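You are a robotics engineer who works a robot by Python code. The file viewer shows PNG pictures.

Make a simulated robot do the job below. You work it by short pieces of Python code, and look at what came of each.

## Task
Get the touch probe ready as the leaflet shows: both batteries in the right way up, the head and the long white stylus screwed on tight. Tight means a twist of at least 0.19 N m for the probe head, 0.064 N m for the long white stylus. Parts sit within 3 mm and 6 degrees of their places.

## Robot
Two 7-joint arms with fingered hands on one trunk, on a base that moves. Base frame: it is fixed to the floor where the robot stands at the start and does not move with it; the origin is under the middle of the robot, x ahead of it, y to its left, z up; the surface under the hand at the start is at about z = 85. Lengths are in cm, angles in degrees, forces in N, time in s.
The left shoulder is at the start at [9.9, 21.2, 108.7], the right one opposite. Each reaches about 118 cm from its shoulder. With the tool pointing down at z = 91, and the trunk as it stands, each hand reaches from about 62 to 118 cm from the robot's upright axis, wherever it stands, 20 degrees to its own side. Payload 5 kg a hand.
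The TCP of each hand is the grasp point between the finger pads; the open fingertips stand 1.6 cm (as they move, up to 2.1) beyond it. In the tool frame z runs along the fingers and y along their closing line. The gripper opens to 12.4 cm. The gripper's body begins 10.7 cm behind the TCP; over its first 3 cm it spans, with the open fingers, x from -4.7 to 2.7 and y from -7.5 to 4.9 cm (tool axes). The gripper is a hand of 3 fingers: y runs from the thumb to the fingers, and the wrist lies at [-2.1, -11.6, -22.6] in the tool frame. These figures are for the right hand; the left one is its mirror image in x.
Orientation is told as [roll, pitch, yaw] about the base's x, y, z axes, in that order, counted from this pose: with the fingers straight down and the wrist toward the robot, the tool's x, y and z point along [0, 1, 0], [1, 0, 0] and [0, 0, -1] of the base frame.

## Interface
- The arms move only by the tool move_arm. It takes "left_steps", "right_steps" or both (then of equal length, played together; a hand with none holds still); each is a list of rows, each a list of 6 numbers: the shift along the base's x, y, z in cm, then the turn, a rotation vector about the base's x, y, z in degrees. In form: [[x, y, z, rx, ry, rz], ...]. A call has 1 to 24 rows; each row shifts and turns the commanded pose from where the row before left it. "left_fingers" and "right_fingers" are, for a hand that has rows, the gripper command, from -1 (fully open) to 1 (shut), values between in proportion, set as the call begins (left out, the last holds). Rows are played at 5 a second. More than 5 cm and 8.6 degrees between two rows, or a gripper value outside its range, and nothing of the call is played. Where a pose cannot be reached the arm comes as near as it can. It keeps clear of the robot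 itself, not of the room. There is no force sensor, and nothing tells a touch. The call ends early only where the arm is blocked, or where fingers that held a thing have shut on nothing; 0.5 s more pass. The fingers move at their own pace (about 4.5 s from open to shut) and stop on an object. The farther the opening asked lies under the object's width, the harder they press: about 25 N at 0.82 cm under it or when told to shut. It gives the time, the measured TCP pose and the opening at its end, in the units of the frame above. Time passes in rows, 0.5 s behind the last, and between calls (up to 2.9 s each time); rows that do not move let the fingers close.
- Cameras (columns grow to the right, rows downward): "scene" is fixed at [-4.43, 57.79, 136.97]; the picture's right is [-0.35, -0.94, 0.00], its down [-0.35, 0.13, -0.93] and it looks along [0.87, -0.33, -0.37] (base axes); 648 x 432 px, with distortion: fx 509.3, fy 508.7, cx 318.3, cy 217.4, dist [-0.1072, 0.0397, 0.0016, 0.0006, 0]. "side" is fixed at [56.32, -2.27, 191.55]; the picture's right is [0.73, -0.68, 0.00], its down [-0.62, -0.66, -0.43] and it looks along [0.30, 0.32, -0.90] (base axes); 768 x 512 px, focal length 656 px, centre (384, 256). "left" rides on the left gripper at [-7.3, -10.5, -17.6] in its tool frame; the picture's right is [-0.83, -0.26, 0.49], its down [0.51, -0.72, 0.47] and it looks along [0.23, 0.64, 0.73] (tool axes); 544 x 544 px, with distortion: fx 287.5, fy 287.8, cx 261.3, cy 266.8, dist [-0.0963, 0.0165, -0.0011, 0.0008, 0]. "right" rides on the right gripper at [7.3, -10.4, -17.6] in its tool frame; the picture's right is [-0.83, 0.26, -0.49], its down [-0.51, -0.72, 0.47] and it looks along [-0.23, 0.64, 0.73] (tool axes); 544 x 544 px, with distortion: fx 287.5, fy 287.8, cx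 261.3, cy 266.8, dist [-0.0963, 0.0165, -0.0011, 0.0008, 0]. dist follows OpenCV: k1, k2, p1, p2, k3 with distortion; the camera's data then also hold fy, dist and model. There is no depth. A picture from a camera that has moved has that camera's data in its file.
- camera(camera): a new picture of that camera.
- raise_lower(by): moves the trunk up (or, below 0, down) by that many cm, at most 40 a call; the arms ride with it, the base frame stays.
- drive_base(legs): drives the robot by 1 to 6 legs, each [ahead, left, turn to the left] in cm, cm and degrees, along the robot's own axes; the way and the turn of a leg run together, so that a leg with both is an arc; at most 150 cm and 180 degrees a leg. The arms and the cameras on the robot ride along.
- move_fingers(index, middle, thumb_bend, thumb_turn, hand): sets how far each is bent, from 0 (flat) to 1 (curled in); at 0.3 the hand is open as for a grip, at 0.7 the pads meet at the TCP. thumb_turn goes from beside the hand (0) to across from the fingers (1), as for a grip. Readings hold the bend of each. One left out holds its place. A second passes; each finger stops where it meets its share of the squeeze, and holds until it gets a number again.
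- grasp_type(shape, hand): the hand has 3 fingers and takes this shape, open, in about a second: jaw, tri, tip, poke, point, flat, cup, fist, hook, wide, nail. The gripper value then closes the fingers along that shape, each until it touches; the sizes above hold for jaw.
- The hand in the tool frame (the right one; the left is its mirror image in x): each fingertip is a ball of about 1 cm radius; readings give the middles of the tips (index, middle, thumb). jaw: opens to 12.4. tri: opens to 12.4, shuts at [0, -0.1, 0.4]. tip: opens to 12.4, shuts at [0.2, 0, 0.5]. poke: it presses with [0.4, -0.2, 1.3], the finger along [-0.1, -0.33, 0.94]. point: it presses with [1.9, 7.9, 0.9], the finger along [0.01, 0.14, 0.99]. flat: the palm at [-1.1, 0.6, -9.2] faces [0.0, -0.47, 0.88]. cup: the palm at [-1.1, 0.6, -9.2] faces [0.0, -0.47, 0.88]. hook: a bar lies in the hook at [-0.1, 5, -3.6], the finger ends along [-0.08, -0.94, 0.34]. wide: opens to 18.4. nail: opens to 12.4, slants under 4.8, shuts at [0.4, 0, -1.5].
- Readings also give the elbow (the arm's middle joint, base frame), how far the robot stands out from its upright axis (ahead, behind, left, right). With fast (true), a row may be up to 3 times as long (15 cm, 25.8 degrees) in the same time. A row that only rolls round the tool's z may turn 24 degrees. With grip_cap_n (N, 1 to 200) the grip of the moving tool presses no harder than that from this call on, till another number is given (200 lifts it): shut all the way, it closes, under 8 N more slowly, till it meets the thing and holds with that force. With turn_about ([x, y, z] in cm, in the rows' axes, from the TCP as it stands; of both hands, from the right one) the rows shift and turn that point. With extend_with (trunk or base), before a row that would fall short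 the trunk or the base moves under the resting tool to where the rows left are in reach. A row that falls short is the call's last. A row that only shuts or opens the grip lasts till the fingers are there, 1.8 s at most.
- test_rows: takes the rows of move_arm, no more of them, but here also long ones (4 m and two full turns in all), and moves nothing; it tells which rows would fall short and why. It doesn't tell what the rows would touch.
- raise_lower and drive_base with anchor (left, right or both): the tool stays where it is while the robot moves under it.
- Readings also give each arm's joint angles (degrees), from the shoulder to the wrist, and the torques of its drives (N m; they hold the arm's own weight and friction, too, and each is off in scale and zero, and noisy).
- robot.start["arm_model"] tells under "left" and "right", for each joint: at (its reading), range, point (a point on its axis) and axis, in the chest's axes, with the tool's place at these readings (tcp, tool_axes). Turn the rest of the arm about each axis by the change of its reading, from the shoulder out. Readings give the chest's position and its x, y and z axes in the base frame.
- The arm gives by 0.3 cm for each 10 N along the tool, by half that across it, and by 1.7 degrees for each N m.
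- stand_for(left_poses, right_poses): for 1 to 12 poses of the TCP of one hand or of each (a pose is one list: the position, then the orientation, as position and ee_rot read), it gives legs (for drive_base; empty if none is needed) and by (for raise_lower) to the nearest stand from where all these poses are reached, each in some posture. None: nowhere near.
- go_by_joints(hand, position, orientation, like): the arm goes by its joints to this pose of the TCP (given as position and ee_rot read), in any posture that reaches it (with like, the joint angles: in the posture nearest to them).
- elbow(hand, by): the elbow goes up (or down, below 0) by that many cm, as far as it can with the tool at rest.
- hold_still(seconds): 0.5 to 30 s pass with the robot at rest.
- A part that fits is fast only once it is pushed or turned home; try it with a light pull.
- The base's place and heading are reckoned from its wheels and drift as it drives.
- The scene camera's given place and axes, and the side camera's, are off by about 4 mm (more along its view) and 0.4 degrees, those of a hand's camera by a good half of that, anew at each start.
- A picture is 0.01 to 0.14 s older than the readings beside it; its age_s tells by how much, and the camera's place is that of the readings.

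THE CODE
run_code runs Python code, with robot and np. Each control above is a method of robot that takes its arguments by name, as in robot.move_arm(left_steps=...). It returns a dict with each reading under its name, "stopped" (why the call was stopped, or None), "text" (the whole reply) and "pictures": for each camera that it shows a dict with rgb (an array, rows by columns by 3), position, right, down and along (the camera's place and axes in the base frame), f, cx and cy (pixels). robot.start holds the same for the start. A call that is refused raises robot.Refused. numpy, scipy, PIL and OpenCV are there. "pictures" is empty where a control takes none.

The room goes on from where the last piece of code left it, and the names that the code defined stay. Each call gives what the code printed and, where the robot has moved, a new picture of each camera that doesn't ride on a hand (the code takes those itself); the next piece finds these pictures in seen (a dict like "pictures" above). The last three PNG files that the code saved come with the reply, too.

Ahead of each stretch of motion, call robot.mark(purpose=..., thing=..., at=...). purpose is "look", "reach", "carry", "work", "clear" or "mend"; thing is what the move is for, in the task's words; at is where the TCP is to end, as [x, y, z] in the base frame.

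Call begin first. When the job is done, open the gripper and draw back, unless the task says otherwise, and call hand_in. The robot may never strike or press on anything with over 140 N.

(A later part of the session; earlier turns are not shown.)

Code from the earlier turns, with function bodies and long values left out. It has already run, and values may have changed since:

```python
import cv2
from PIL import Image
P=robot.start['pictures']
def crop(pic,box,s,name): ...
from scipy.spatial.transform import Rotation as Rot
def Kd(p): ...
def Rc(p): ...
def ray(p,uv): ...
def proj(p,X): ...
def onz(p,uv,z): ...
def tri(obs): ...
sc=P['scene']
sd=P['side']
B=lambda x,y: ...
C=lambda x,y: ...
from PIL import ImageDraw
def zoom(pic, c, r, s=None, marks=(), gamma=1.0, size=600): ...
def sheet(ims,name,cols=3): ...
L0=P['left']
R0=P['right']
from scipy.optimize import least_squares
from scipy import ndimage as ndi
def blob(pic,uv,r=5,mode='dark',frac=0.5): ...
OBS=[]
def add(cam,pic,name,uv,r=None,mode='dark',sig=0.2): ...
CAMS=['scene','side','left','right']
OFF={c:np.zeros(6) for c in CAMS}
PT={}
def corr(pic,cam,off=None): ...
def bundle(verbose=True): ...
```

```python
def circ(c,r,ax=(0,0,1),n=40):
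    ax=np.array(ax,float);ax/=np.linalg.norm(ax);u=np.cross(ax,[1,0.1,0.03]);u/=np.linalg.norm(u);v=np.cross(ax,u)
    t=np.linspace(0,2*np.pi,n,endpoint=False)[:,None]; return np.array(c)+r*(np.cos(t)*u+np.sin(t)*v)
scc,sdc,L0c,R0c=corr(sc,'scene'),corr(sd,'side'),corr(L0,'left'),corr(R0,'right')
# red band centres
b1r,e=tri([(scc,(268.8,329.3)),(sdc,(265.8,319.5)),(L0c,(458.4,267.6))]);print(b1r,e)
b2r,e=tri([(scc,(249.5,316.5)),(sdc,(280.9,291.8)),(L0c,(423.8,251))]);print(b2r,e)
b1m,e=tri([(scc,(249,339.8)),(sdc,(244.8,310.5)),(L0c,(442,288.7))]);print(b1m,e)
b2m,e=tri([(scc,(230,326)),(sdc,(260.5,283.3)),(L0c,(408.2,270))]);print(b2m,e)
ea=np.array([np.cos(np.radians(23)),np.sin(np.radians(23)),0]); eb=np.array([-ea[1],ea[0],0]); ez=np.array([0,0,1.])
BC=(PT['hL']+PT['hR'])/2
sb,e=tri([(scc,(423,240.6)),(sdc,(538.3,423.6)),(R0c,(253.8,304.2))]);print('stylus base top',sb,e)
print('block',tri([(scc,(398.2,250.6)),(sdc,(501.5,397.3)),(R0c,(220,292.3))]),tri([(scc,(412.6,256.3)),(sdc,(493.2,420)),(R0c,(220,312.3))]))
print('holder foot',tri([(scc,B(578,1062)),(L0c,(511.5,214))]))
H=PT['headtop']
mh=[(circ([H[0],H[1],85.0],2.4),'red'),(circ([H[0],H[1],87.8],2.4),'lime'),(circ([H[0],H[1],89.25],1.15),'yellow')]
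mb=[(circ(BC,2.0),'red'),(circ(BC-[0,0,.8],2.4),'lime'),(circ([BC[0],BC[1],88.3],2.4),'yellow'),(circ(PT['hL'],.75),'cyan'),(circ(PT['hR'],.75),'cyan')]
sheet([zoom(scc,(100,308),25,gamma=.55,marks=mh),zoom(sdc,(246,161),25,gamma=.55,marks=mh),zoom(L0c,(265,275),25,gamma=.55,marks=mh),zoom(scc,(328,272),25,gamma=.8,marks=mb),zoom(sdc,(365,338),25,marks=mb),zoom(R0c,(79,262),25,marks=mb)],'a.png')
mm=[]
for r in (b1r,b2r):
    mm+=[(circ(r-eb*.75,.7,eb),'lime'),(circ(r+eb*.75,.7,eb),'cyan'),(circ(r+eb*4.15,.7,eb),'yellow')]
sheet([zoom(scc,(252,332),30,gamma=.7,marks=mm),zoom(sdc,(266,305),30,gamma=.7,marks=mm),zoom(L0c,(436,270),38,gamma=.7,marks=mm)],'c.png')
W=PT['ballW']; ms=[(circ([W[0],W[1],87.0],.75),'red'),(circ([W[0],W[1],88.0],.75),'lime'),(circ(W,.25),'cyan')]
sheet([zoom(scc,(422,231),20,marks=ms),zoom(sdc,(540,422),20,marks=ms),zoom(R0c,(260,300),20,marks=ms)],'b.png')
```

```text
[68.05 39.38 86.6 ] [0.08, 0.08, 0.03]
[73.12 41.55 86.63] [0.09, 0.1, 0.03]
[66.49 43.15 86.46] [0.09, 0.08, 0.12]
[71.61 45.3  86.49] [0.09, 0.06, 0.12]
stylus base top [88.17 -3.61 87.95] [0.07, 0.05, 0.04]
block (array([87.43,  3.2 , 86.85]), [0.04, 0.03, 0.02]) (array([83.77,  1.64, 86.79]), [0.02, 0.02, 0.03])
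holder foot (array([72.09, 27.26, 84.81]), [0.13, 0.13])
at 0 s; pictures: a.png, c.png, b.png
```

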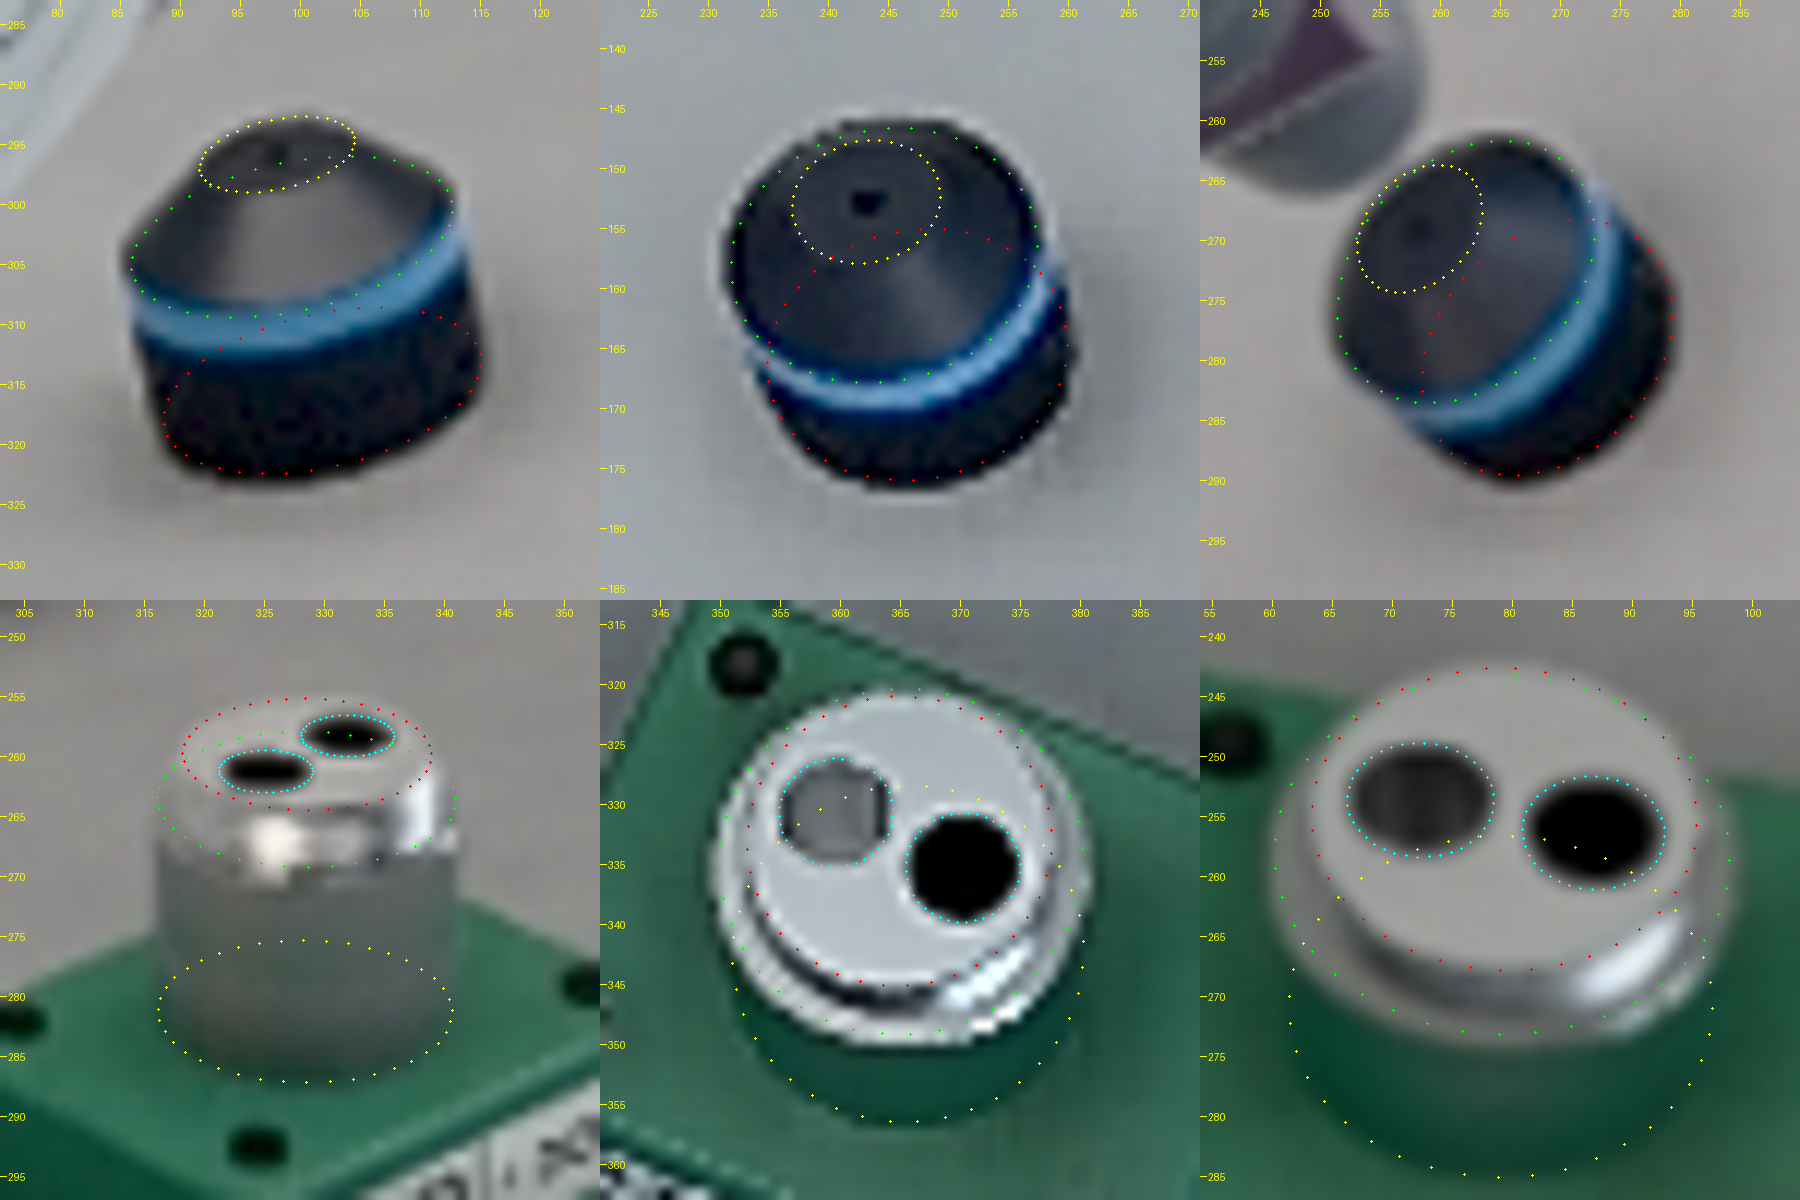

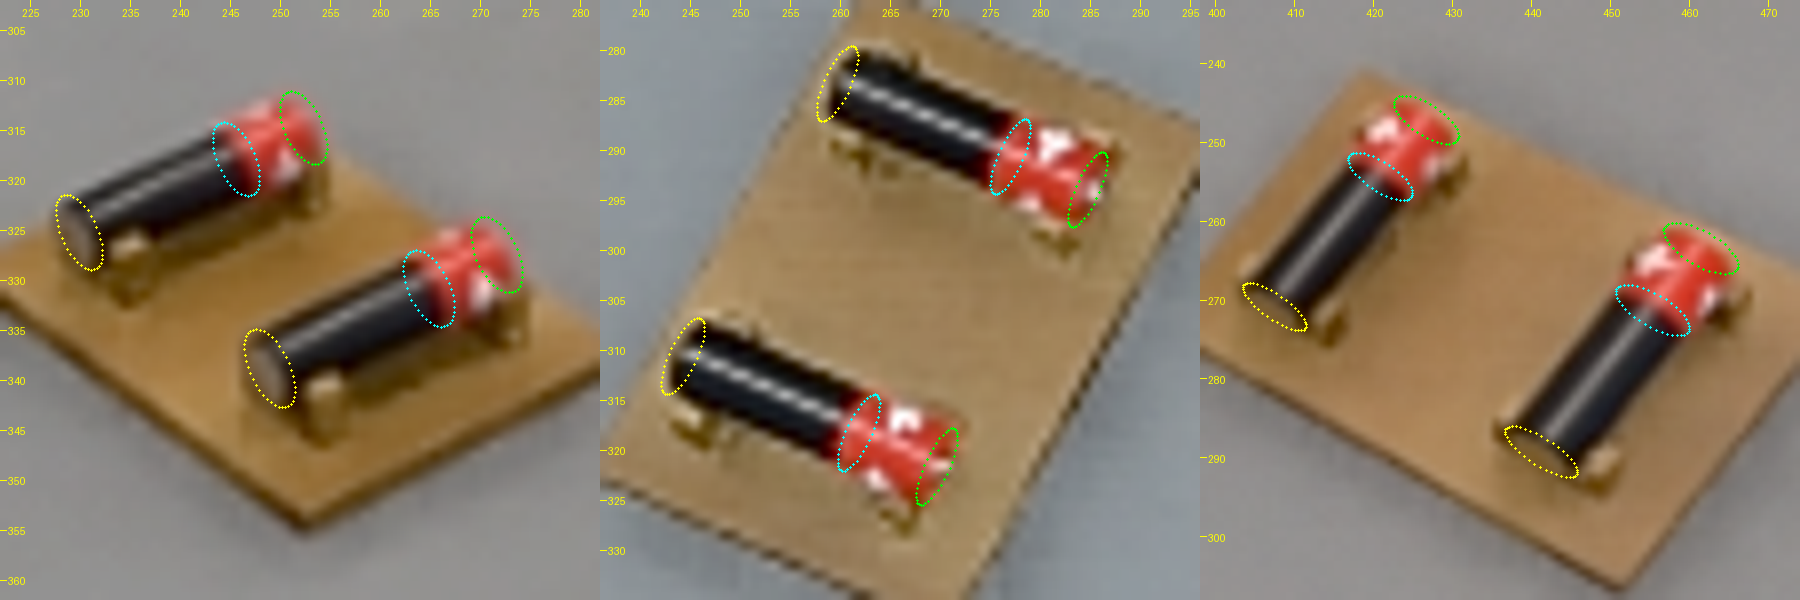

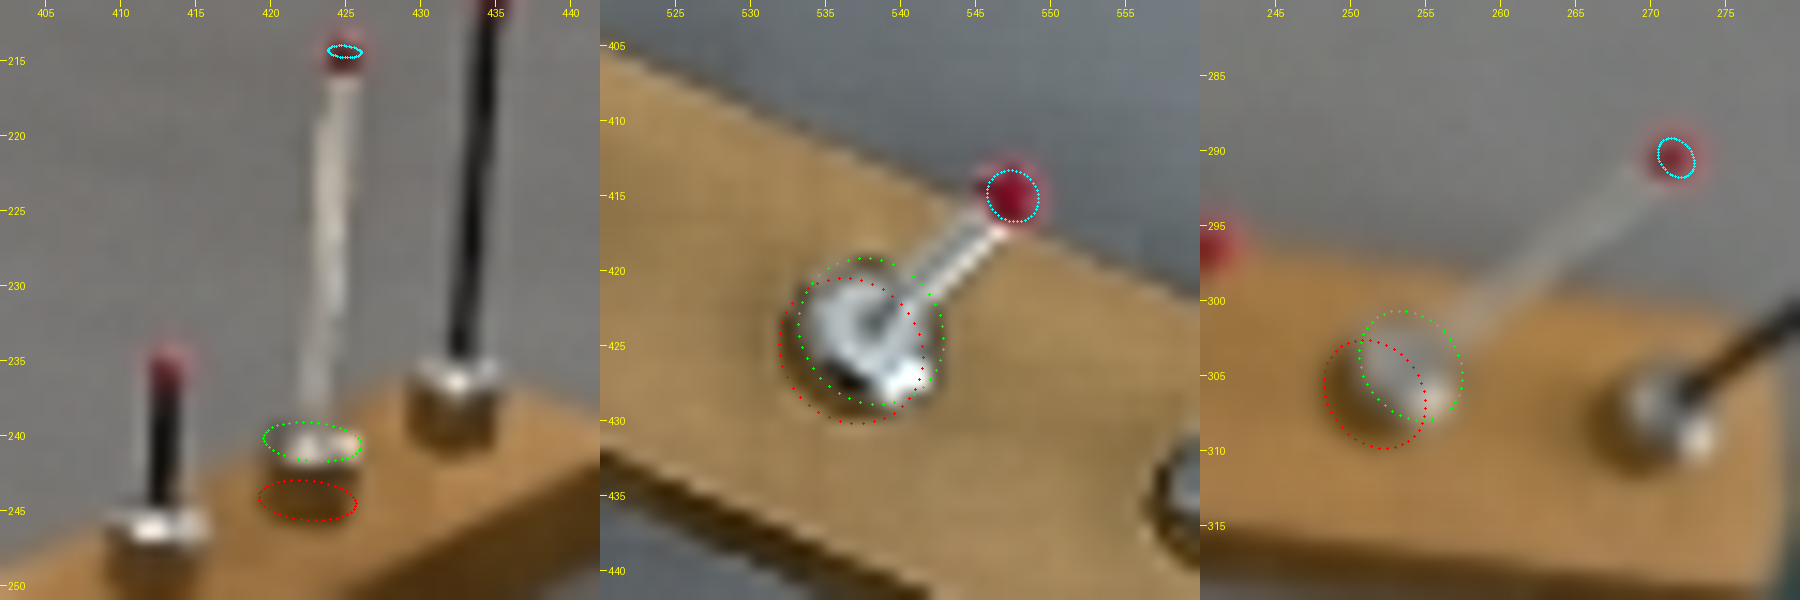

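```python
R0T=np.array([[0,1,0],[1,0,0],[0,0,-1.]]).T
def Rt(e): return Rot.from_euler('xyz',e,degrees=True).as_matrix()@R0T
def eul(R): return Rot.from_matrix(R@R0T.T).as_euler('xyz',degrees=True)
def rv(v): return Rot.from_rotvec(np.radians(np.array(v,float))).as_matrix()
AM=robot.start['arm_model']; ST=robot.start
def rod(a,t):
    K=np.array([[0,-a[2],a[1]],[a[2],0,-a[0]],[-a[1],a[0],0]]); return np.eye(3)+np.sin(t)*K+(1-np.cos(t))*K@K
def fk(h,q,st=None):
    st=st or ST; m=AM[h]; Rch=np.array(st['chest axes']).T; R=Rch.copy(); t=np.array(st['chest position'],float); ps=[];ax=[]
    for i in range(7):
        a=np.array(m['axis'][i]);a=a/np.linalg.norm(a);p=np.array(m['point'][i]); ps.append(R@p+t);ax.append(R@a)
        Ri=rod(a,np.radians(q[i]-m['at'][i])); t=t+R@(p-Ri@p); R=R@Ri
    return R@np.array(m['tcp'])+t,R@np.array(m['tool_axes']).T,np.array(ps),np.array(ax)
for h in('left','right'):
    p,R,ps,ax=fk(h,ST[h+'_joint angles']);print(p,eul(R),ps[3],ps[5])
def ik(h,p,R,q0,st=None,n=150,mid=0.02):
    q=np.array(q0,float); rg=np.array(AM[h]['range'])
    for it in range(n):
        pp,RR,ps,ax=fk(h,q,st)
        e=np.r_[(p-pp)/40,Rot.from_matrix(R@RR.T).as_rotvec()]
        J=np.r_[np.cross(ax,pp-ps).T/40,ax.T]
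        free=np.ones(7)
        for _ in range(3):
            Jf=J*free; Ji=Jf.T@np.linalg.inv(Jf@Jf.T+1e-4*np.eye(6))
            u=(q-rg.mean(1))/(np.ptp(rg,axis=1)/2)
            dq=Ji@e+(np.eye(7)-Ji@Jf)@(-mid*u**5*free*(it<n-8))
            b=((q<=rg[:,0]+1e-6)&(dq<0))|((q>=rg[:,1]-1e-6)&(dq>0))
            if not b.any():break
            free[b]=0
        dq=np.degrees(dq); dq*=min(1,10/max(1e-9,np.abs(dq).max())); q=np.clip(q+dq,rg[:,0],rg[:,1])
    pp,RR,ps,ax=fk(h,q,st)
    return q,np.linalg.norm(p-pp),np.degrees(np.linalg.norm(Rot.from_matrix(R@RR.T).as_rotvec())),ps[3],ps[5]
B1=np.array([67.37,40.95,86.5]);B2=np.array([72.46,43.12,86.5])
def chk(h,p,e,q0=None,st=None):
    q,ep,er,el,wr=ik(h,np.array(p,float),Rt(e),ST[h+'_joint angles'] if q0 is None else q0,st,n=60,mid=.1)
    print(h,np.array(p),e,'err %.2f %.1f'%(ep,er),q.round(),'el',el.round(),'wr',wr.round()); return q
for r in(-60,-45,-30,0,30,45): chk('left',B1,[r,0,23])
for r in(-90,-60,-45,30,45,60): chk('left',BC+[0,0,3],[r,0,23])
for r in(-45,-30,0,30): chk('right',B1,[r,0,23])
for r in(45,60,90): chk('right',BC+[0,0,3],[r,0,23])
for h in('left','right'):
  for sgn in(1,-1):
    q=None
    for y in range(0,181,20): q=chk(h,BC+[0,0,2],[0,0,sgn*y],q)
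```

```text
[ 60.64  60.99 111.86] [0.05 0.   0.03] [ 13.68  68.93 108.38] [ 49.06  63.1  134.4 ]
[ 69.26   4.37 114.72] [-0.07  0.06 -0.03] [ 55.48 -35.31 113.93] [ 57.7    2.28 137.28]
left [67.37 40.95 86.5 ] [-60, 0, 23] err 0.00 0.0 [ 34.  38.  27. 119.  72. -65.  47.] el [12. 52. 72.] wr [49. 55. 96.]
left [67.37 40.95 86.5 ] [-45, 0, 23] err 0.00 0.0 [ 34.  50.  21. 121.  65. -68.  53.] el [12. 58. 78.] wr [ 50.  52. 101.]
left [67.37 40.95 86.5 ] [-30, 0, 23] err 0.00 0.0 [ 37.  63.  11. 123.  60. -70.  60.] el [14. 64. 88.] wr [ 52.  48. 105.]
left [67.37 40.95 86.5 ] [0, 0, 23] err 0.00 0.0 [ 80.  73. -37. 125.  51. -88.  65.] el [23. 66. 99.] wr [ 56.  38. 109.]
left [67.37 40.95 86.5 ] [30, 0, 23] err 0.00 0.0 [-10. 129.  33. 122.  60. -83.  81.] el [ 35.  57. 128.] wr [ 60.  28. 107.]
left [67.37 40.95 86.5 ] [45, 0, 23] err 0.00 0.0 [-16. 136.  36. 119.  60. -94.  78.] el [ 40.  53. 128.] wr [ 62.  23. 104.]
left [77.4  24.47 95.98] [-90, 0, 23] err 0.00 0.0 [ 47.  32.   5. 118.  66. -40.  68.] el [21. 47. 70.] wr [58. 41. 94.]
left [77.4  24.47 95.98] [-60, 0, 23] err 0.00 0.0 [ 64.  58. -16. 120.  57. -51.  85.] el [25. 61. 87.] wr [ 59.  39. 105.]
left [77.4  24.47 95.98] [-45, 0, 23] err 0.00 0.0 [-12. 113.  43. 120.  56. -31. 114.] el [ 27.  64. 121.] wr [ 60.  36. 110.]
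left [77.4  24.47 95.98] [30, 0, 23] err 0.00 0.0 [-22. 145.  57. 105.  72. -95.  77.] el [ 46.  46. 129.] wr [ 70.  11. 117.]
left [77.4  24.47 95.98] [45, 0, 23] err 0.00 0.0 [ -36.  147.   72.  101.   60. -115.   65.] el [ 50.  44. 121.] wr [ 72.   7. 113.]
left [77.4  24.47 95.98] [60, 0, 23] err 3.96 5.4 [ -33.  147.   64.  102.   57. -115.   58.] el [ 50.  44. 122.] wr [ 72.   8. 110.]
right [67.37 40.95 86.5 ] [-45, 0, 23] err 7.13 9.4 [ 121.  -23.  -91.   68.   36. -112.   52.] el [ 52.   1. 105.] wr [ 55.  45. 104.]
right [67.37 40.95 86.5 ] [-30, 0, 23] err 0.03 0.0 [ 124.  -23.  -90.   71.   43. -101.   56.] el [ 53.   1. 107.] wr [ 53.  45. 107.]
right [67.37 40.95 86.5 ] [0, 0, 23] err 0.00 0.0 [122. -10. -86.  84.  51. -82.  71.] el [ 56. -10. 106.] wr [ 58.  34. 109.]
right [67.37 40.95 86.5 ] [30, 0, 23] err 0.00 0.0 [107.   0. -74.  92.  48. -65.  75.] el [ 56. -18.  94.] wr [ 62.  24. 105.]
right [77.4  24.47 95.98] [45, 0, 23] err 0.00 0.0 [103.  15. -56.  93.  67. -61.  58.] el [ 54. -31.  92.] wr [ 74.   4. 110.]
right [77.4  24.47 95.98] [60, 0, 23] err 0.00 0.0 [ 95.  15. -50.  93.  73. -54.  56.] el [ 51. -31.  86.] wr [ 75.   1. 105.]
right [77.4  24.47 95.98] [90, 0, 23] err 0.00 0.0 [ 80.  10. -39.  90.  91. -41.  44.] el [ 45. -27.  76.] wr [76. -1. 94.]
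left [77.4  24.47 94.98] [0, 0, 0] err 0.00 0.0 [-12. 128.  48. 113.  76. -54.  65.] el [ 35.  57. 128.] wr [ 66.  27. 118.]
left [77.4  24.47 94.98] [0, 0, 20] err 0.00 0.0 [-17. 130.  55. 113.  71. -70.  86.] el [ 38.  56. 127.] wr [ 66.  23. 118.]
left [77.4  24.47 94.98] [0, 0, 40] err 0.00 0.0 [-19. 135.  56. 111.  73. -82. 104.] el [ 41.  53. 128.] wr [ 67.  19. 118.]
left [77.4  24.47 94.98] [0, 0, 60] err 0.00 0.0 [-19. 141.  56. 107.  80. -91. 121.] el [ 43.  49. 129.] wr [ 70.  16. 118.]
left [77.4  24.47 94.98] [0, 0, 80] err 0.00 0.0 [-20. 146.  54. 100.  89. -98. 136.] el [ 45.  46. 130.] wr [ 73.  13. 118.]
left [77.4  24.47 94.98] [0, 0, 100] err 0.00 0.0 [ -26.  147.   61.   93.   95. -109.  151.] el [ 48.  45. 126.] wr [ 77.  13. 118.]
left [77.4  24.47 94.98] [0, 0, 120] err 0.73 1.0 [ -30.  147.   65.   87.  103. -115.  167.] el [ 49.  44. 124.] wr [ 81.  14. 118.]
left [77.4  24.47 94.98] [0, 0, 140] err 3.91 6.1 [ -29.  147.   60.   78.  113. -115.  172.] el [ 49.  45. 125.] wr [ 85.  20. 118.]
left [77.4  24.47 94.98] [0, 0, 160] err 8.51 14.4 [ -23.  147.   45.   73.  129. -109.  172.] el [ 47.  45. 128.] wr [ 87.  30. 118.]
left [77.4  24.47 94.98] [0, 0, 180] err 12.17 22.7 [ -16.  147.   27.   73.  149. -100.  172.] el [ 44.  46. 131.] wr [ 86.  39. 117.]
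left [77.4  24.47 94.98] [0, 0, 0] err 0.00 0.0 [-12. 128.  48. 113.  76. -54.  65.] el [ 35.  57. 128.] wr [ 66.  27. 118.]
left [77.4  24.47 94.98] [0, 0, -20] err 0.00 0.0 [-17. 124.  53. 110.  87. -47.  35.] el [ 34.  59. 124.] wr [ 67.  30. 118.]
left [77.4  24.47 94.98] [0, 0, -40] err 0.00 0.0 [-22. 122.  59. 105. 104. -46.   2.] el [ 35.  60. 122.] wr [ 70.  34. 118.]
left [77.4  24.47 94.98] [0, 0, -60] err 0.00 0.0 [-29. 122.  67.  98. 120. -53. -29.] el [ 36.  60. 119.] wr [ 73.  36. 118.]
left [77.4  24.47 94.98] [0, 0, -80] err 0.00 0.0 [-35. 125.  73.  91. 130. -64. -53.] el [ 39.  58. 118.] wr [ 77.  36. 118.]
left [77.4  24.47 94.98] [0, 0, -100] err 0.00 0.0 [-38. 130.  76.  83. 135. -77. -72.] el [ 42.  56. 117.] wr [ 82.  36. 118.]
left [77.4  24.47 94.98] [0, 0, -120] err 0.00 0.0 [-39. 135.  77.  77. 138. -90. -90.] el [ 45.  53. 117.] wr [ 85.  33. 118.]
left [77.4  24.47 94.98] [0, 0, -140] err 0.00 0.0 [ -38.  140.   74.   72.  138. -101. -107.] el [ 48.  49. 118.] wr [ 88.  30. 118.]
left [77.4  24.47 94.98] [0, 0, -160] err 0.00 0.0 [ -37.  144.   71.   69.  136. -109. -125.] el [ 49.  46. 119.] wr [ 89.  26. 118.]
left [77.4  24.47 94.98] [0, 0, -180] err 0.23 0.3 [ -36.  147.   69.   71.  130. -115. -142.] el [ 50.  44. 120.] wr [ 89.  22. 118.]
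right [77.4  24.47 94.98] [0, 0, 0] err 0.00 0.0 [131.   4. -85.  88.  58. -91.  82.] el [ 58. -21. 113.] wr [ 66.  22. 118.]
right [77.4  24.47 94.98] [0, 0, 20] err 0.00 0.0 [128.   8. -82.  90.  59. -81.  62.] el [ 58. -24. 111.] wr [ 67.  19. 118.]
right [77.4  24.47 94.98] [0, 0, 40] err 0.00 0.0 [124.  10. -77.  89.  65. -74.  39.] el [ 58. -26. 108.] wr [ 70.  15. 118.]
right [77.4  24.47 94.98] [0, 0, 60] err 0.00 0.0 [121.  10. -72.  85.  75. -70.  13.] el [ 58. -26. 106.] wr [ 73.  13. 118.]
right [77.4  24.47 94.98] [0, 0, 80] err 0.00 0.0 [120.   8. -69.  78.  87. -72. -13.] el [ 58. -25. 104.] wr [ 77.  13. 118.]
right [77.4  24.47 94.98] [0, 0, 100] err 0.00 0.0 [120.   4. -67.  69.  98. -79. -38.] el [ 58. -22. 105.] wr [ 82.  13. 118.]
right [77.4  24.47 94.98] [0, 0, 120] err 0.00 0.0 [122.  -0. -68.  58. 108. -88. -61.] el [ 58. -18. 106.] wr [ 85.  16. 118.]
right [77.4  24.47 94.98] [0, 0, 140] err 0.00 0.0 [ 126.   -7.  -72.   45.  114. -100.  -83.] el [ 57. -12. 109.] wr [ 88.  19. 118.]
right [77.4  24.47 94.98] [0, 0, 160] err 0.00 0.0 [ 129.  -15.  -77.   29.  116. -112. -106.] el [ 55.  -5. 112.] wr [ 89.  23. 118.]
right [77.4  24.47 94.98] [0, 0, 180] err 0.81 0.8 [ 140.  -23. -128.   22.  160. -115. -136.] el [ 52.   0. 117.] wr [ 88.  26. 118.]
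right [77.4  24.47 94.98] [0, 0, 0] err 0.00 0.0 [131.   4. -85.  88.  58. -91.  82.] el [ 58. -21. 113.] wr [ 66.  22. 118.]
right [77.4  24.47 94.98] [0, 0, -20] err 0.00 0.0 [138.  -1. -93.  82.  66. -96. 101.] el [ 57. -17. 118.] wr [ 66.  26. 118.]
right [77.4  24.47 94.98] [0, 0, -40] err 0.00 0.0 [ 142.   -7.  -99.   75.   76. -102.  117.] el [ 55. -12. 121.] wr [ 67.  30. 118.]
right [77.4  24.47 94.98] [0, 0, -60] err 0.00 0.0 [ 144.  -12. -104.   65.   87. -107.  131.] el [ 54.  -8. 122.] wr [ 70.  33. 118.]
right [77.4  24.47 94.98] [0, 0, -80] err 0.00 0.0 [ 144.  -18. -108.   53.   97. -113.  143.] el [ 53.  -3. 121.] wr [ 73.  36. 118.]
right [77.4  24.47 94.98] [0, 0, -100] err 0.40 0.5 [ 146.  -23. -119.   42.  115. -115.  155.] el [ 51.   0. 122.] wr [ 77.  36. 118.]
right [77.4  24.47 94.98] [0, 0, -120] err 1.90 2.3 [ 147.  -23. -125.   40.  131. -115.  171.] el [ 51.   0. 122.] wr [ 80.  33. 118.]
right [77.4  24.47 94.98] [0, 0, -140] err 5.71 8.6 [ 149.  -23. -143.   34.  155. -115.  172.] el [ 51.  -1. 123.] wr [ 86.  26. 119.]
right [77.4  24.47 94.98] [0, 0, -160] err 5.23 24.8 [ 146.  -23. -147.   27.  164. -115.  172.] el [ 52.  -1. 120.] wr [ 89.  24. 118.]
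right [77.4  24.47 94.98] [0, 0, -180] err 9.85 39.8 [ 136.  -23. -147.   12.  164. -115.  172.] el [ 53.  -1. 113.] wr [ 93.  19. 115.]
at 0 s; pictures: none, as the robot has not moved
```

```python
from scipy.spatial.transform import Slerp
from math import comb
def upd(r,show=True):
    global ST
    ST={**ST,**{k:v for k,v in r.items() if k!='pictures'}}
    if r.get('stopped'): print('STOPPED',r['stopped'])
    return r
def pose(h): return np.array(ST[h+'_position'],float),Rt(ST[h+'_ee_rot'])
def rep(h):
    print(ST['time_s'],h,ST[h+'_position'],ST[h+'_ee_rot'],'w',ST[h+'_width'],'tips',ST[h+'_fingertips'],'bend',ST[h+'_bend']);print('   q',ST[h+'_joint angles'],'tq',ST[h+'_joint torques'],'el',ST[h+'_elbow'],'chest',ST['chest position'],ST['robot x, y, heading'])
def bez(pts,t):
    n=len(pts)-1; return sum(comb(n,i)*(t**i*(1-t)**(n-i))[:,None]*np.array(p,float) for i,p in enumerate(pts))
def path(h,p1,R1=None,via=(),rwin=(0,1),start=None,rot=None):
    p0,Ra=start or pose(h); R1=Ra if R1 is None else R1
    t=np.linspace(0,1,401); Ps=bez([p0,*via,p1],t)
    s=np.clip((t-rwin[0])/(rwin[1]-rwin[0]),0,1)
    if rwin!=(0,1): s=s*s*(3-2*s)
    w=Rot.from_matrix(R1@Ra.T).as_rotvec(degrees=True) if rot is None else np.array(rot,float)
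    return Ps,s[:,None]*w
def rows(pa,v=4.0,w=7.5,n=None,ease=True):
    Ps,Ws=pa; c=np.r_[0,np.cumsum(np.maximum(np.linalg.norm(np.diff(Ps,axis=0),axis=1)/v,np.linalg.norm(np.diff(Ws,axis=0),axis=1)/w)+1e-9)]
    def wts(n):
        k=np.ones(n)
        if ease and n>=4: k[0]=.5;k[-1]=.35;k[-2]=.75
        return k
    if n is None:
        n=1
        while wts(n).sum()<c[-1]-1e-5: n+=1
    u=np.r_[0,np.cumsum(wts(n))];u=u/u[-1]*c[-1]
    A=np.c_[Ps,Ws]; A=np.array([np.interp(u,c,A[:,i]) for i in range(6)]).T
    return np.diff(A,axis=0).round(4).tolist()
def gv(wd): return float(np.clip(1-2*wd/12.4,-1,1))
def test(**k):
    r=robot.test_rows(**k); print(r['text'][:700]); return r
def play(h,rw,fing=None,**k):
    for i in range(0,len(rw),24):
        a={h+'_steps':rw[i:i+24]}
        if fing is not None and i==0: a[h+'_fingers']=fing
        r=upd(robot.move_arm(**a,**k))
        if r.get('stopped'): break
    rep(h); return r
def cam(c):
    r=robot.camera(camera=c); return corr(r['pictures'][c],c)
Rp=Rt([25,0,23]); G2=B2-0.3*eb
pre=G2-Rp@np.array([-0.2,0,0.3])+np.array([0,0,4.5])-eb*1.0
rw=rows(path('left',pre,Rp,via=[pre+[-2,3,12]]),v=3.2); print(len(rw)); t=test(left_steps=rw)
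```

```text
12
every row is in reach
left fingertips at the last pose, as now bent (base frame): [[79.8, 44.1, 90.6], [78.9, 46.2, 91.6], [66.3, 39.2, 91.1]]
at 0 s; pictures: scene, side
```

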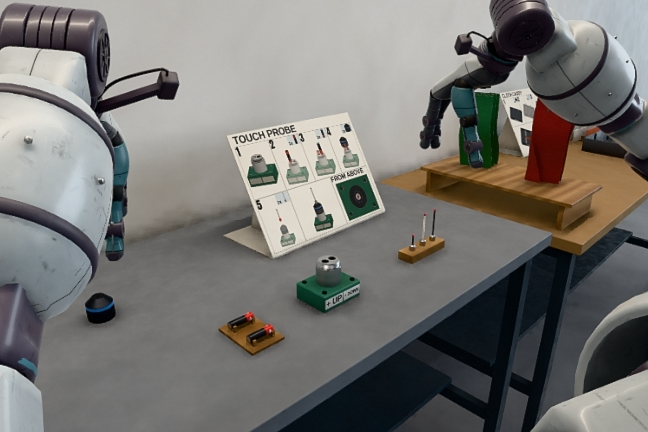

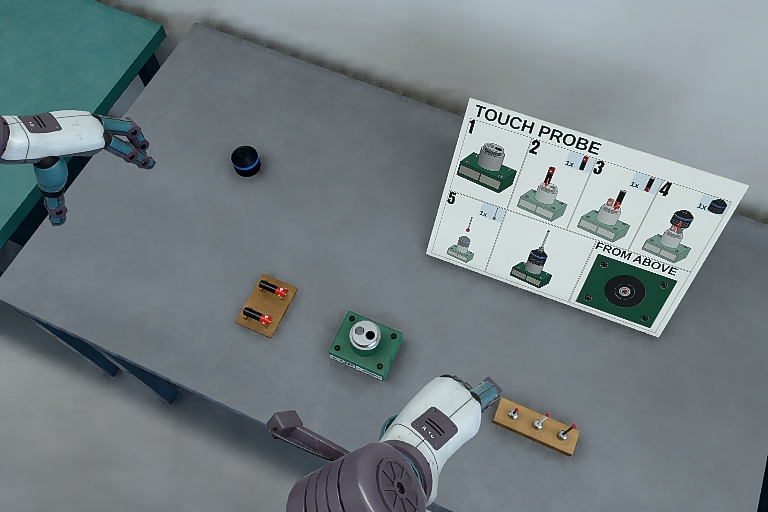

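```python
robot.mark(purpose='reach',thing='first battery',at=G2.round(1).tolist())
upd(robot.grasp_type(shape='tip',hand='left'));rep('left')
rw=rows(path('left',pre,Rp,via=[pre+[-2,3,12]]),v=2.8)
r=play('left',rw,gv(3.2))
print(r['pictures'].keys())
L1=cam('left');crop(L1,(0,0,544,544),2,'a.png');R1=cam('right');crop(R1,(0,0,544,544),2,'b.png')
```

```text
0.9 left [60.55, 61.08, 111.97] [0.0, 0.0, 0.0] w 11.89 tips [[-0.14, 6.65, 0.4], [1.32, -0.39, -5.09], [0.04, -7.19, 0.23]] bend [0.32, 0.9, 0.3, 0.97]
   q [56.5, 87.1, 15.6, 103.1, 87.0, -89.6, 12.3] tq [15.37, 40.27, 13.93, -0.76, -0.16, 1.36, 0.26] el [13.72, 69.16, 108.56] chest [8.31, -0.07, 109.72] [-0.3, 0.03, 0.1]
4.0 left [72.97, 41.81, 91.3] [24.8, -0.1, 23.1] w 2.84 tips [[-0.13, 2.48, 0.59], [1.36, -0.42, -5.71], [0.0, -2.75, 0.35]] bend [0.59, 0.93, 0.6, 1.0]
   q [-3.9, 133.6, 28.4, 113.9, 68.2, -72.5, 77.0] tq [30.85, 19.36, 11.67, -7.32, -1.5, -0.19, 0.27] el [33.91, 54.91, 133.02] chest [8.29, -0.08, 109.74] [-0.3, 0.03, 0.1]
dict_keys([])
at 4 s; pictures: scene, side, a.png, b.png
```

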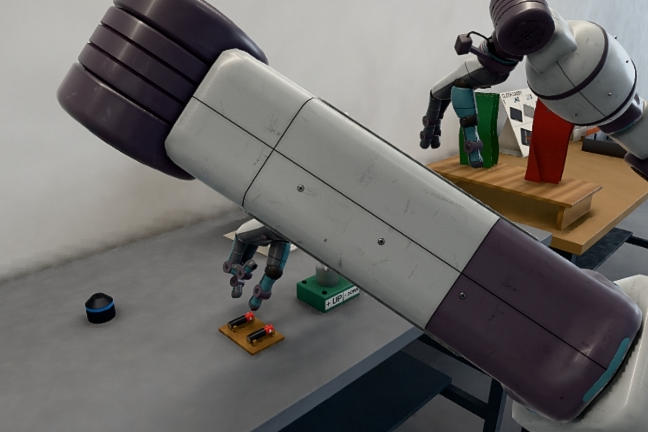

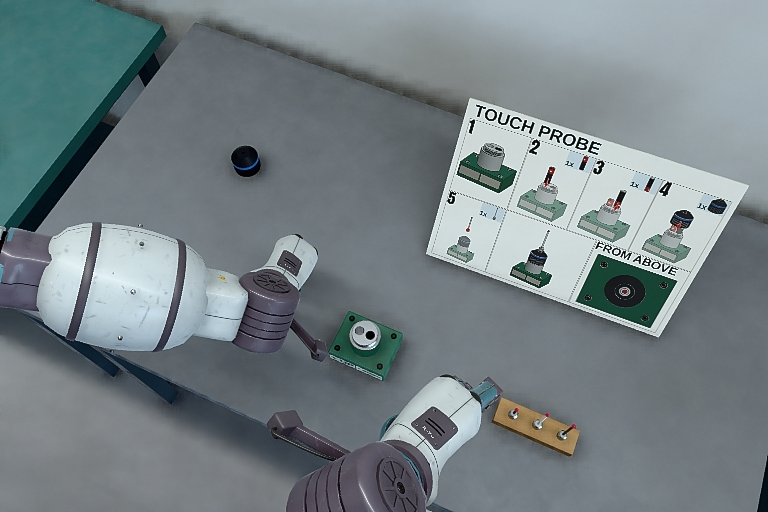

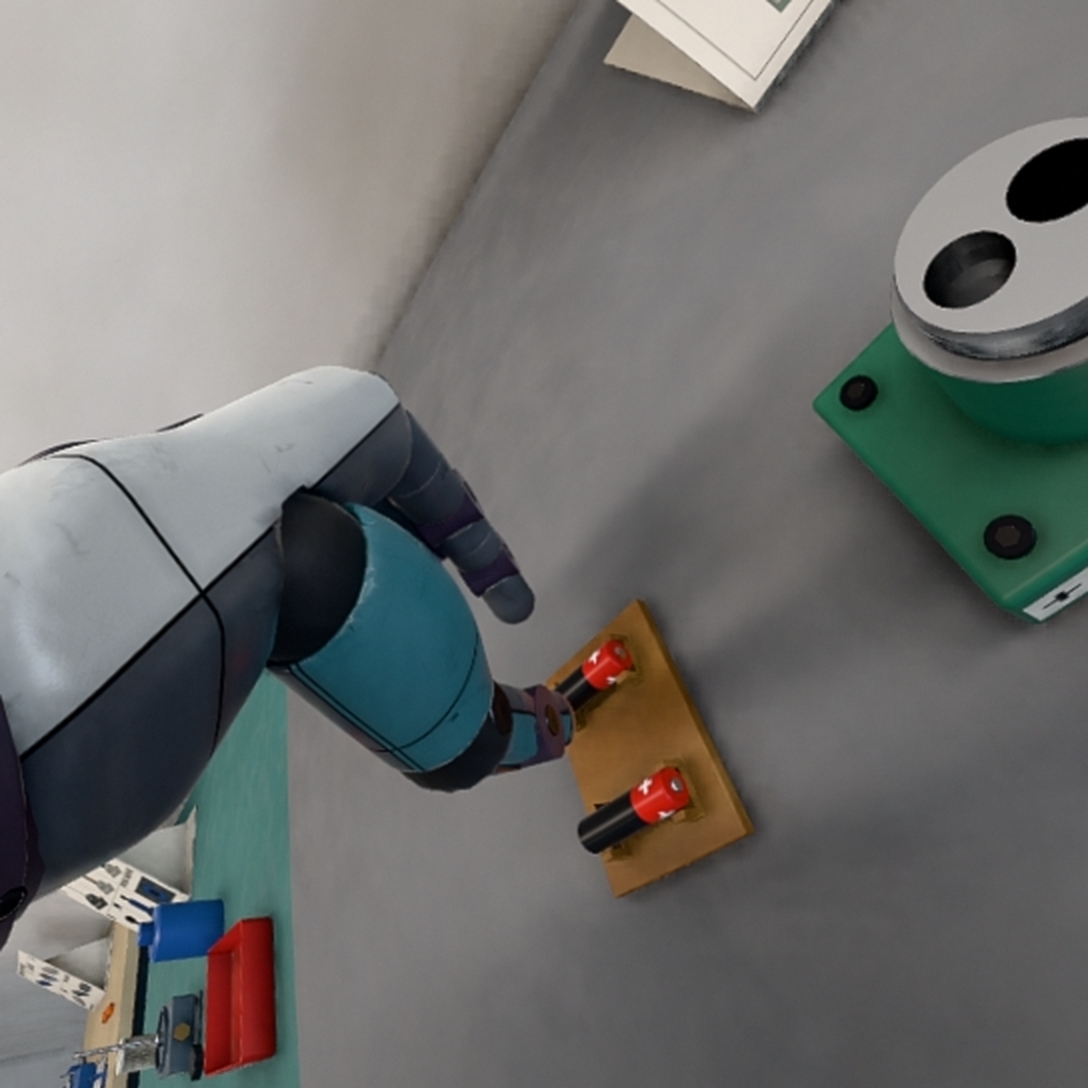

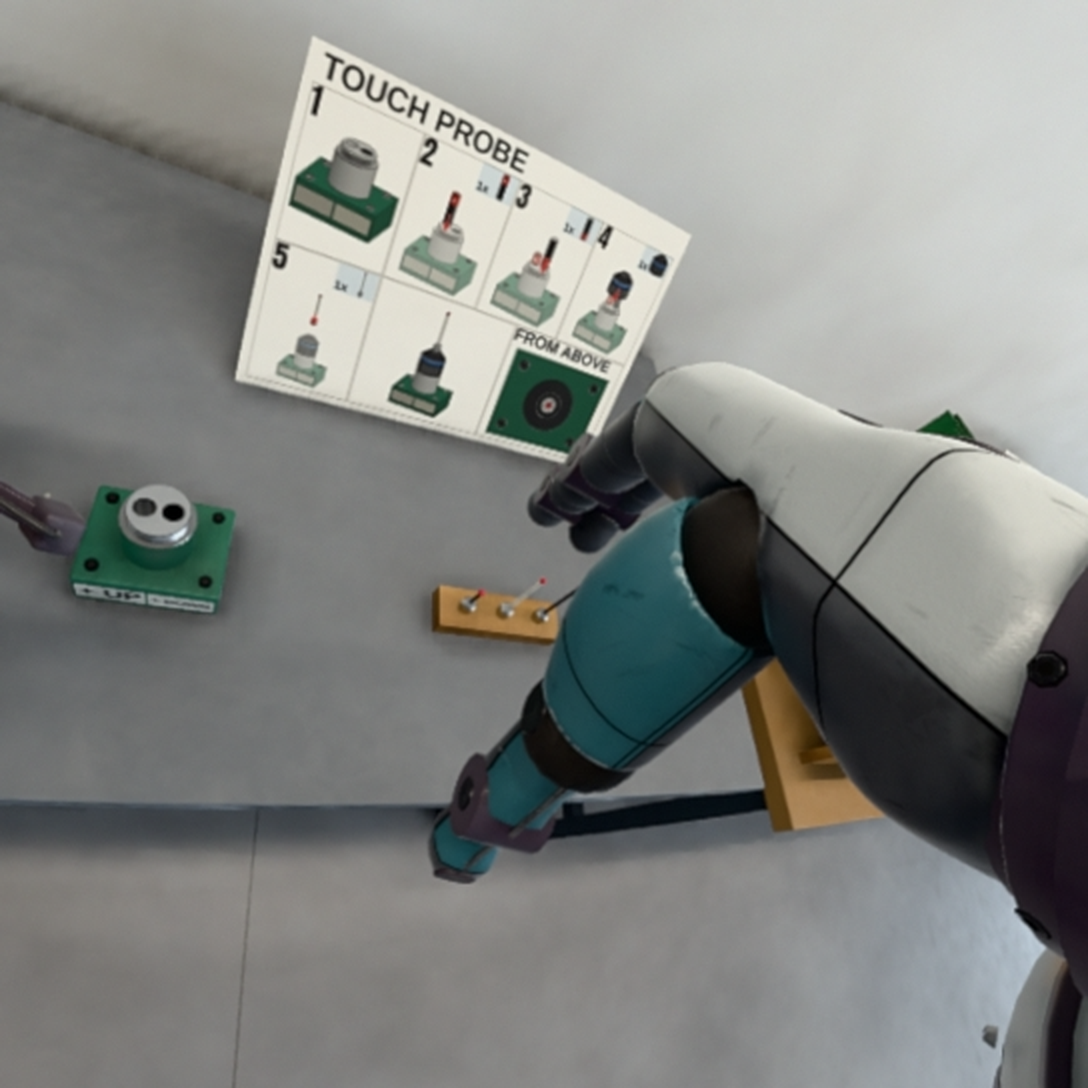

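```python
for n in('hL','bFL','bBL','tFR','tBR','tFL'): print(n,proj(L1,PT[n]))
add('left',L1,'bFL',(505,268.5),17,sig=.5);add('left',L1,'bBL',(429.2,196.2),13,sig=.5)
mm=[]
for r in (B1,B2):
    mm+=[(circ(r-eb*2.45,.7,eb),'lime'),(circ(r-eb*.95,.7,eb),'cyan'),(circ(r+eb*2.45,.7,eb),'yellow')]
p,R=pose('left'); tips=[(p+R@np.array(t),'red') for t in ST['left_fingertips']]
def ballm(pic,c,r): return circ(c,r,np.array(c)-pic['position'])
tips+=[(ballm(L1,p+R@np.array(t),1),'yellow') for t in ST['left_fingertips']]
sheet([zoom(L1,(300,340),32,marks=mm,gamma=.7,size=700),zoom(L1,(318,405),36,marks=mm,gamma=.7,size=700),zoom(L1,(492,125),55,marks=mb,gamma=.6,size=700),zoom(L1,(265,325),60,marks=tips,gamma=.6,size=700)],'a.png',2)
```

```text
hL [[487.92 129.12]]
bFL [[508.67 263.36]]
bBL [[432.48 192.56]]
tFR [[377.62 411.83]]
tBR [[321.07 295.95]]
tFL [[310.68 445.67]]
left bFL [505.  268.5] [505.12 268.82] 500.7
left bBL [429.2 196.2] [429.66 196.72] 276.2
at 4 s; pictures: a.png
```

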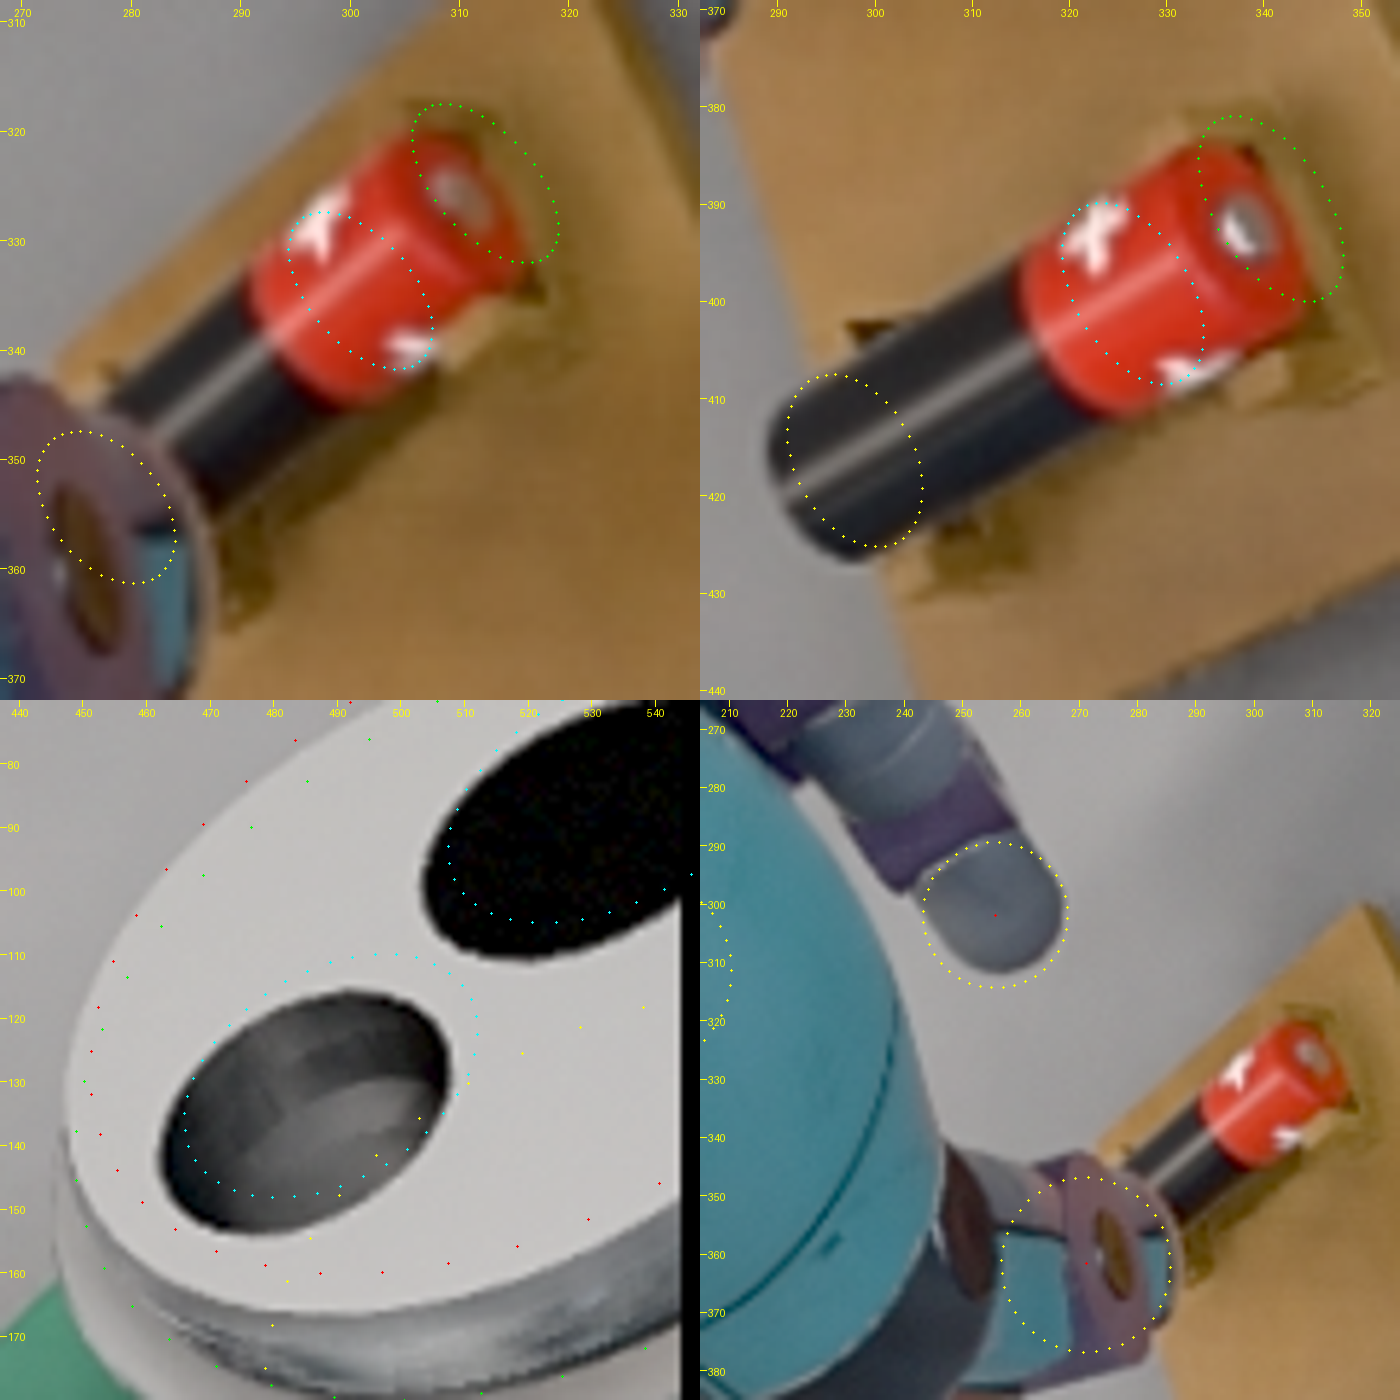

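```python
add('left',L1,'hL',(484.9,134.8),sig=.5)
add('left',L1,'tBR',(319.3,299.7),sig=.8);add('left',L1,'tFR',(374.5,415.5),sig=1);add('left',L1,'tFL',(307.7,448),sig=1)
bundle()
L1=corr(L1,'left');scc,sdc,L0c,R0c=corr(sc,'scene'),corr(sd,'side'),corr(L0,'left'),corr(R0,'right')
for o in OBS:
    e=proj(corr(o[1],o[0]),PT[o[2]])[0]-o[3]
    if np.abs(e).max()>.35: print(o[0],o[2],e)
print(proj(L1,[p+R@np.array(t) for t in ST['left_fingertips']]))
print(tri([(scc,(249,339.8)),(sdc,(244.8,310.5)),(L0c,(442,288.7)),(L1,(295.8,417.9))]))
print(tri([(sdc,(270.3,321.4)),(L1,(338.4,392.3))]))
print(tri([(sdc,(285.3,294.0)),(L1,(310.2,326))]))
print(tri([(scc,(230,326)),(sdc,(260.5,283.3)),(L0c,(408.2,270))]))
```

```text
rms 0.2871128039419036 max 0.9237054744776296
scene [ 0.09 -0.01  0.43  0.04 -0.12 -0.11]
side [ 0.    0.02  0.21  0.    0.04 -0.05]
left [-0.07 -0.1  -0.06  0.04  0.   -0.01]
right [-0.05  0.11 -0.19  0.1   0.08  0.08]
bBL [78.24 29.08 88.63]
bBR [81.19 22.13 88.6 ]
bFL [73.11 26.92 88.64]
bFR [76.05 19.96 88.63]
ballK [89.35 -7.13 94.71]
ballS [86.27  0.24 90.71]
ballW [87.83 -3.46 94.72]
hL [76.8  25.35 93.18]
hR [77.5  23.67 93.18]
headtop [85.11 67.03 89.52]
tBL [73.04 47.12 85.55]
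tBR [75.73 40.66 85.49]
tFL [63.91 43.21 85.53]
tFR [66.62 36.84 85.42]
left tFL [-0.49  0.12]
left tBL [-0.27  0.51]
left tBR [0.18 0.44]
left bBL [ 0.05 -0.36]
left hL [-0.22 -0.35]
left tBR [-0.2  -0.66]
[[255.18 302.23]
 [193.41 312.51]
 [270.63 361.79]]
(array([66.28, 43.13, 86.73]), [0.1, 0.07, 0.13, 0.02])
(array([68.22, 38.71, 86.69]), [0.03, 0.03])
(array([73.28, 40.85, 86.71]), [0.02, 0.02])
(array([71.39, 45.25, 86.75]), [0.1, 0.06, 0.13])
at 4 s; pictures: none, as the robot has not moved
```

```python
B1=np.array([67.25,40.92,86.71]);B2=np.array([72.33,43.05,86.73])
Rp=Rt([25,0,23.2]); G2=B2-0.3*eb-Rp@np.array([-0.07,-0.11,0.38]); print(G2)
robot.mark(purpose='reach',thing='first battery',at=G2.round(1).tolist())
play('left',rows(path('left',G2,Rp),v=1.5))
Z=[0,0,0,0,0,0]
play('left',[Z],1,grip_cap_n=15)
L2=cam('left');s2=cam('scene')
sheet([zoom(L2,(265,325),45,gamma=.7,size=700),zoom(s2,(245,315),30,gamma=.7,size=700)],'a.png',2)
```

```text
[72.59 42.73 87.1 ]
5.1 left [72.71, 42.73, 87.29] [25.0, 0.2, 23.0] w 2.84 tips [[-0.13, 2.48, 0.59], [1.36, -0.42, -5.71], [0.19, -2.56, 0.43]] bend [0.59, 0.93, 0.6, 1.0]
   q [-7.0, 133.0, 27.0, 114.2, 64.8, -70.9, 79.4] tq [28.69, 18.02, 10.06, -6.53, -0.78, -0.13, 0.46] el [35.0, 55.04, 131.27] chest [8.24, -0.13, 110.02] [-0.3, 0.03, 0.1]
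7.0 left [72.69, 42.76, 87.31] [25.0, -0.3, 22.9] w 1.13 tips [[-0.18, 1.87, 0.57], [1.33, -0.4, -6.24], [0.19, -1.6, 0.34]] bend [0.63, 0.96, 0.67, 1.0]
   q [-6.9, 132.9, 26.9, 114.5, 64.2, -70.9, 79.9] tq [28.09, 19.02, 9.2, -5.97, -0.82, 0.34, 0.37] el [35.32, 55.04, 131.04] chest [8.23, -0.12, 110.01] [-0.3, 0.03, 0.1]
at 7 s; pictures: scene, side, a.png
```

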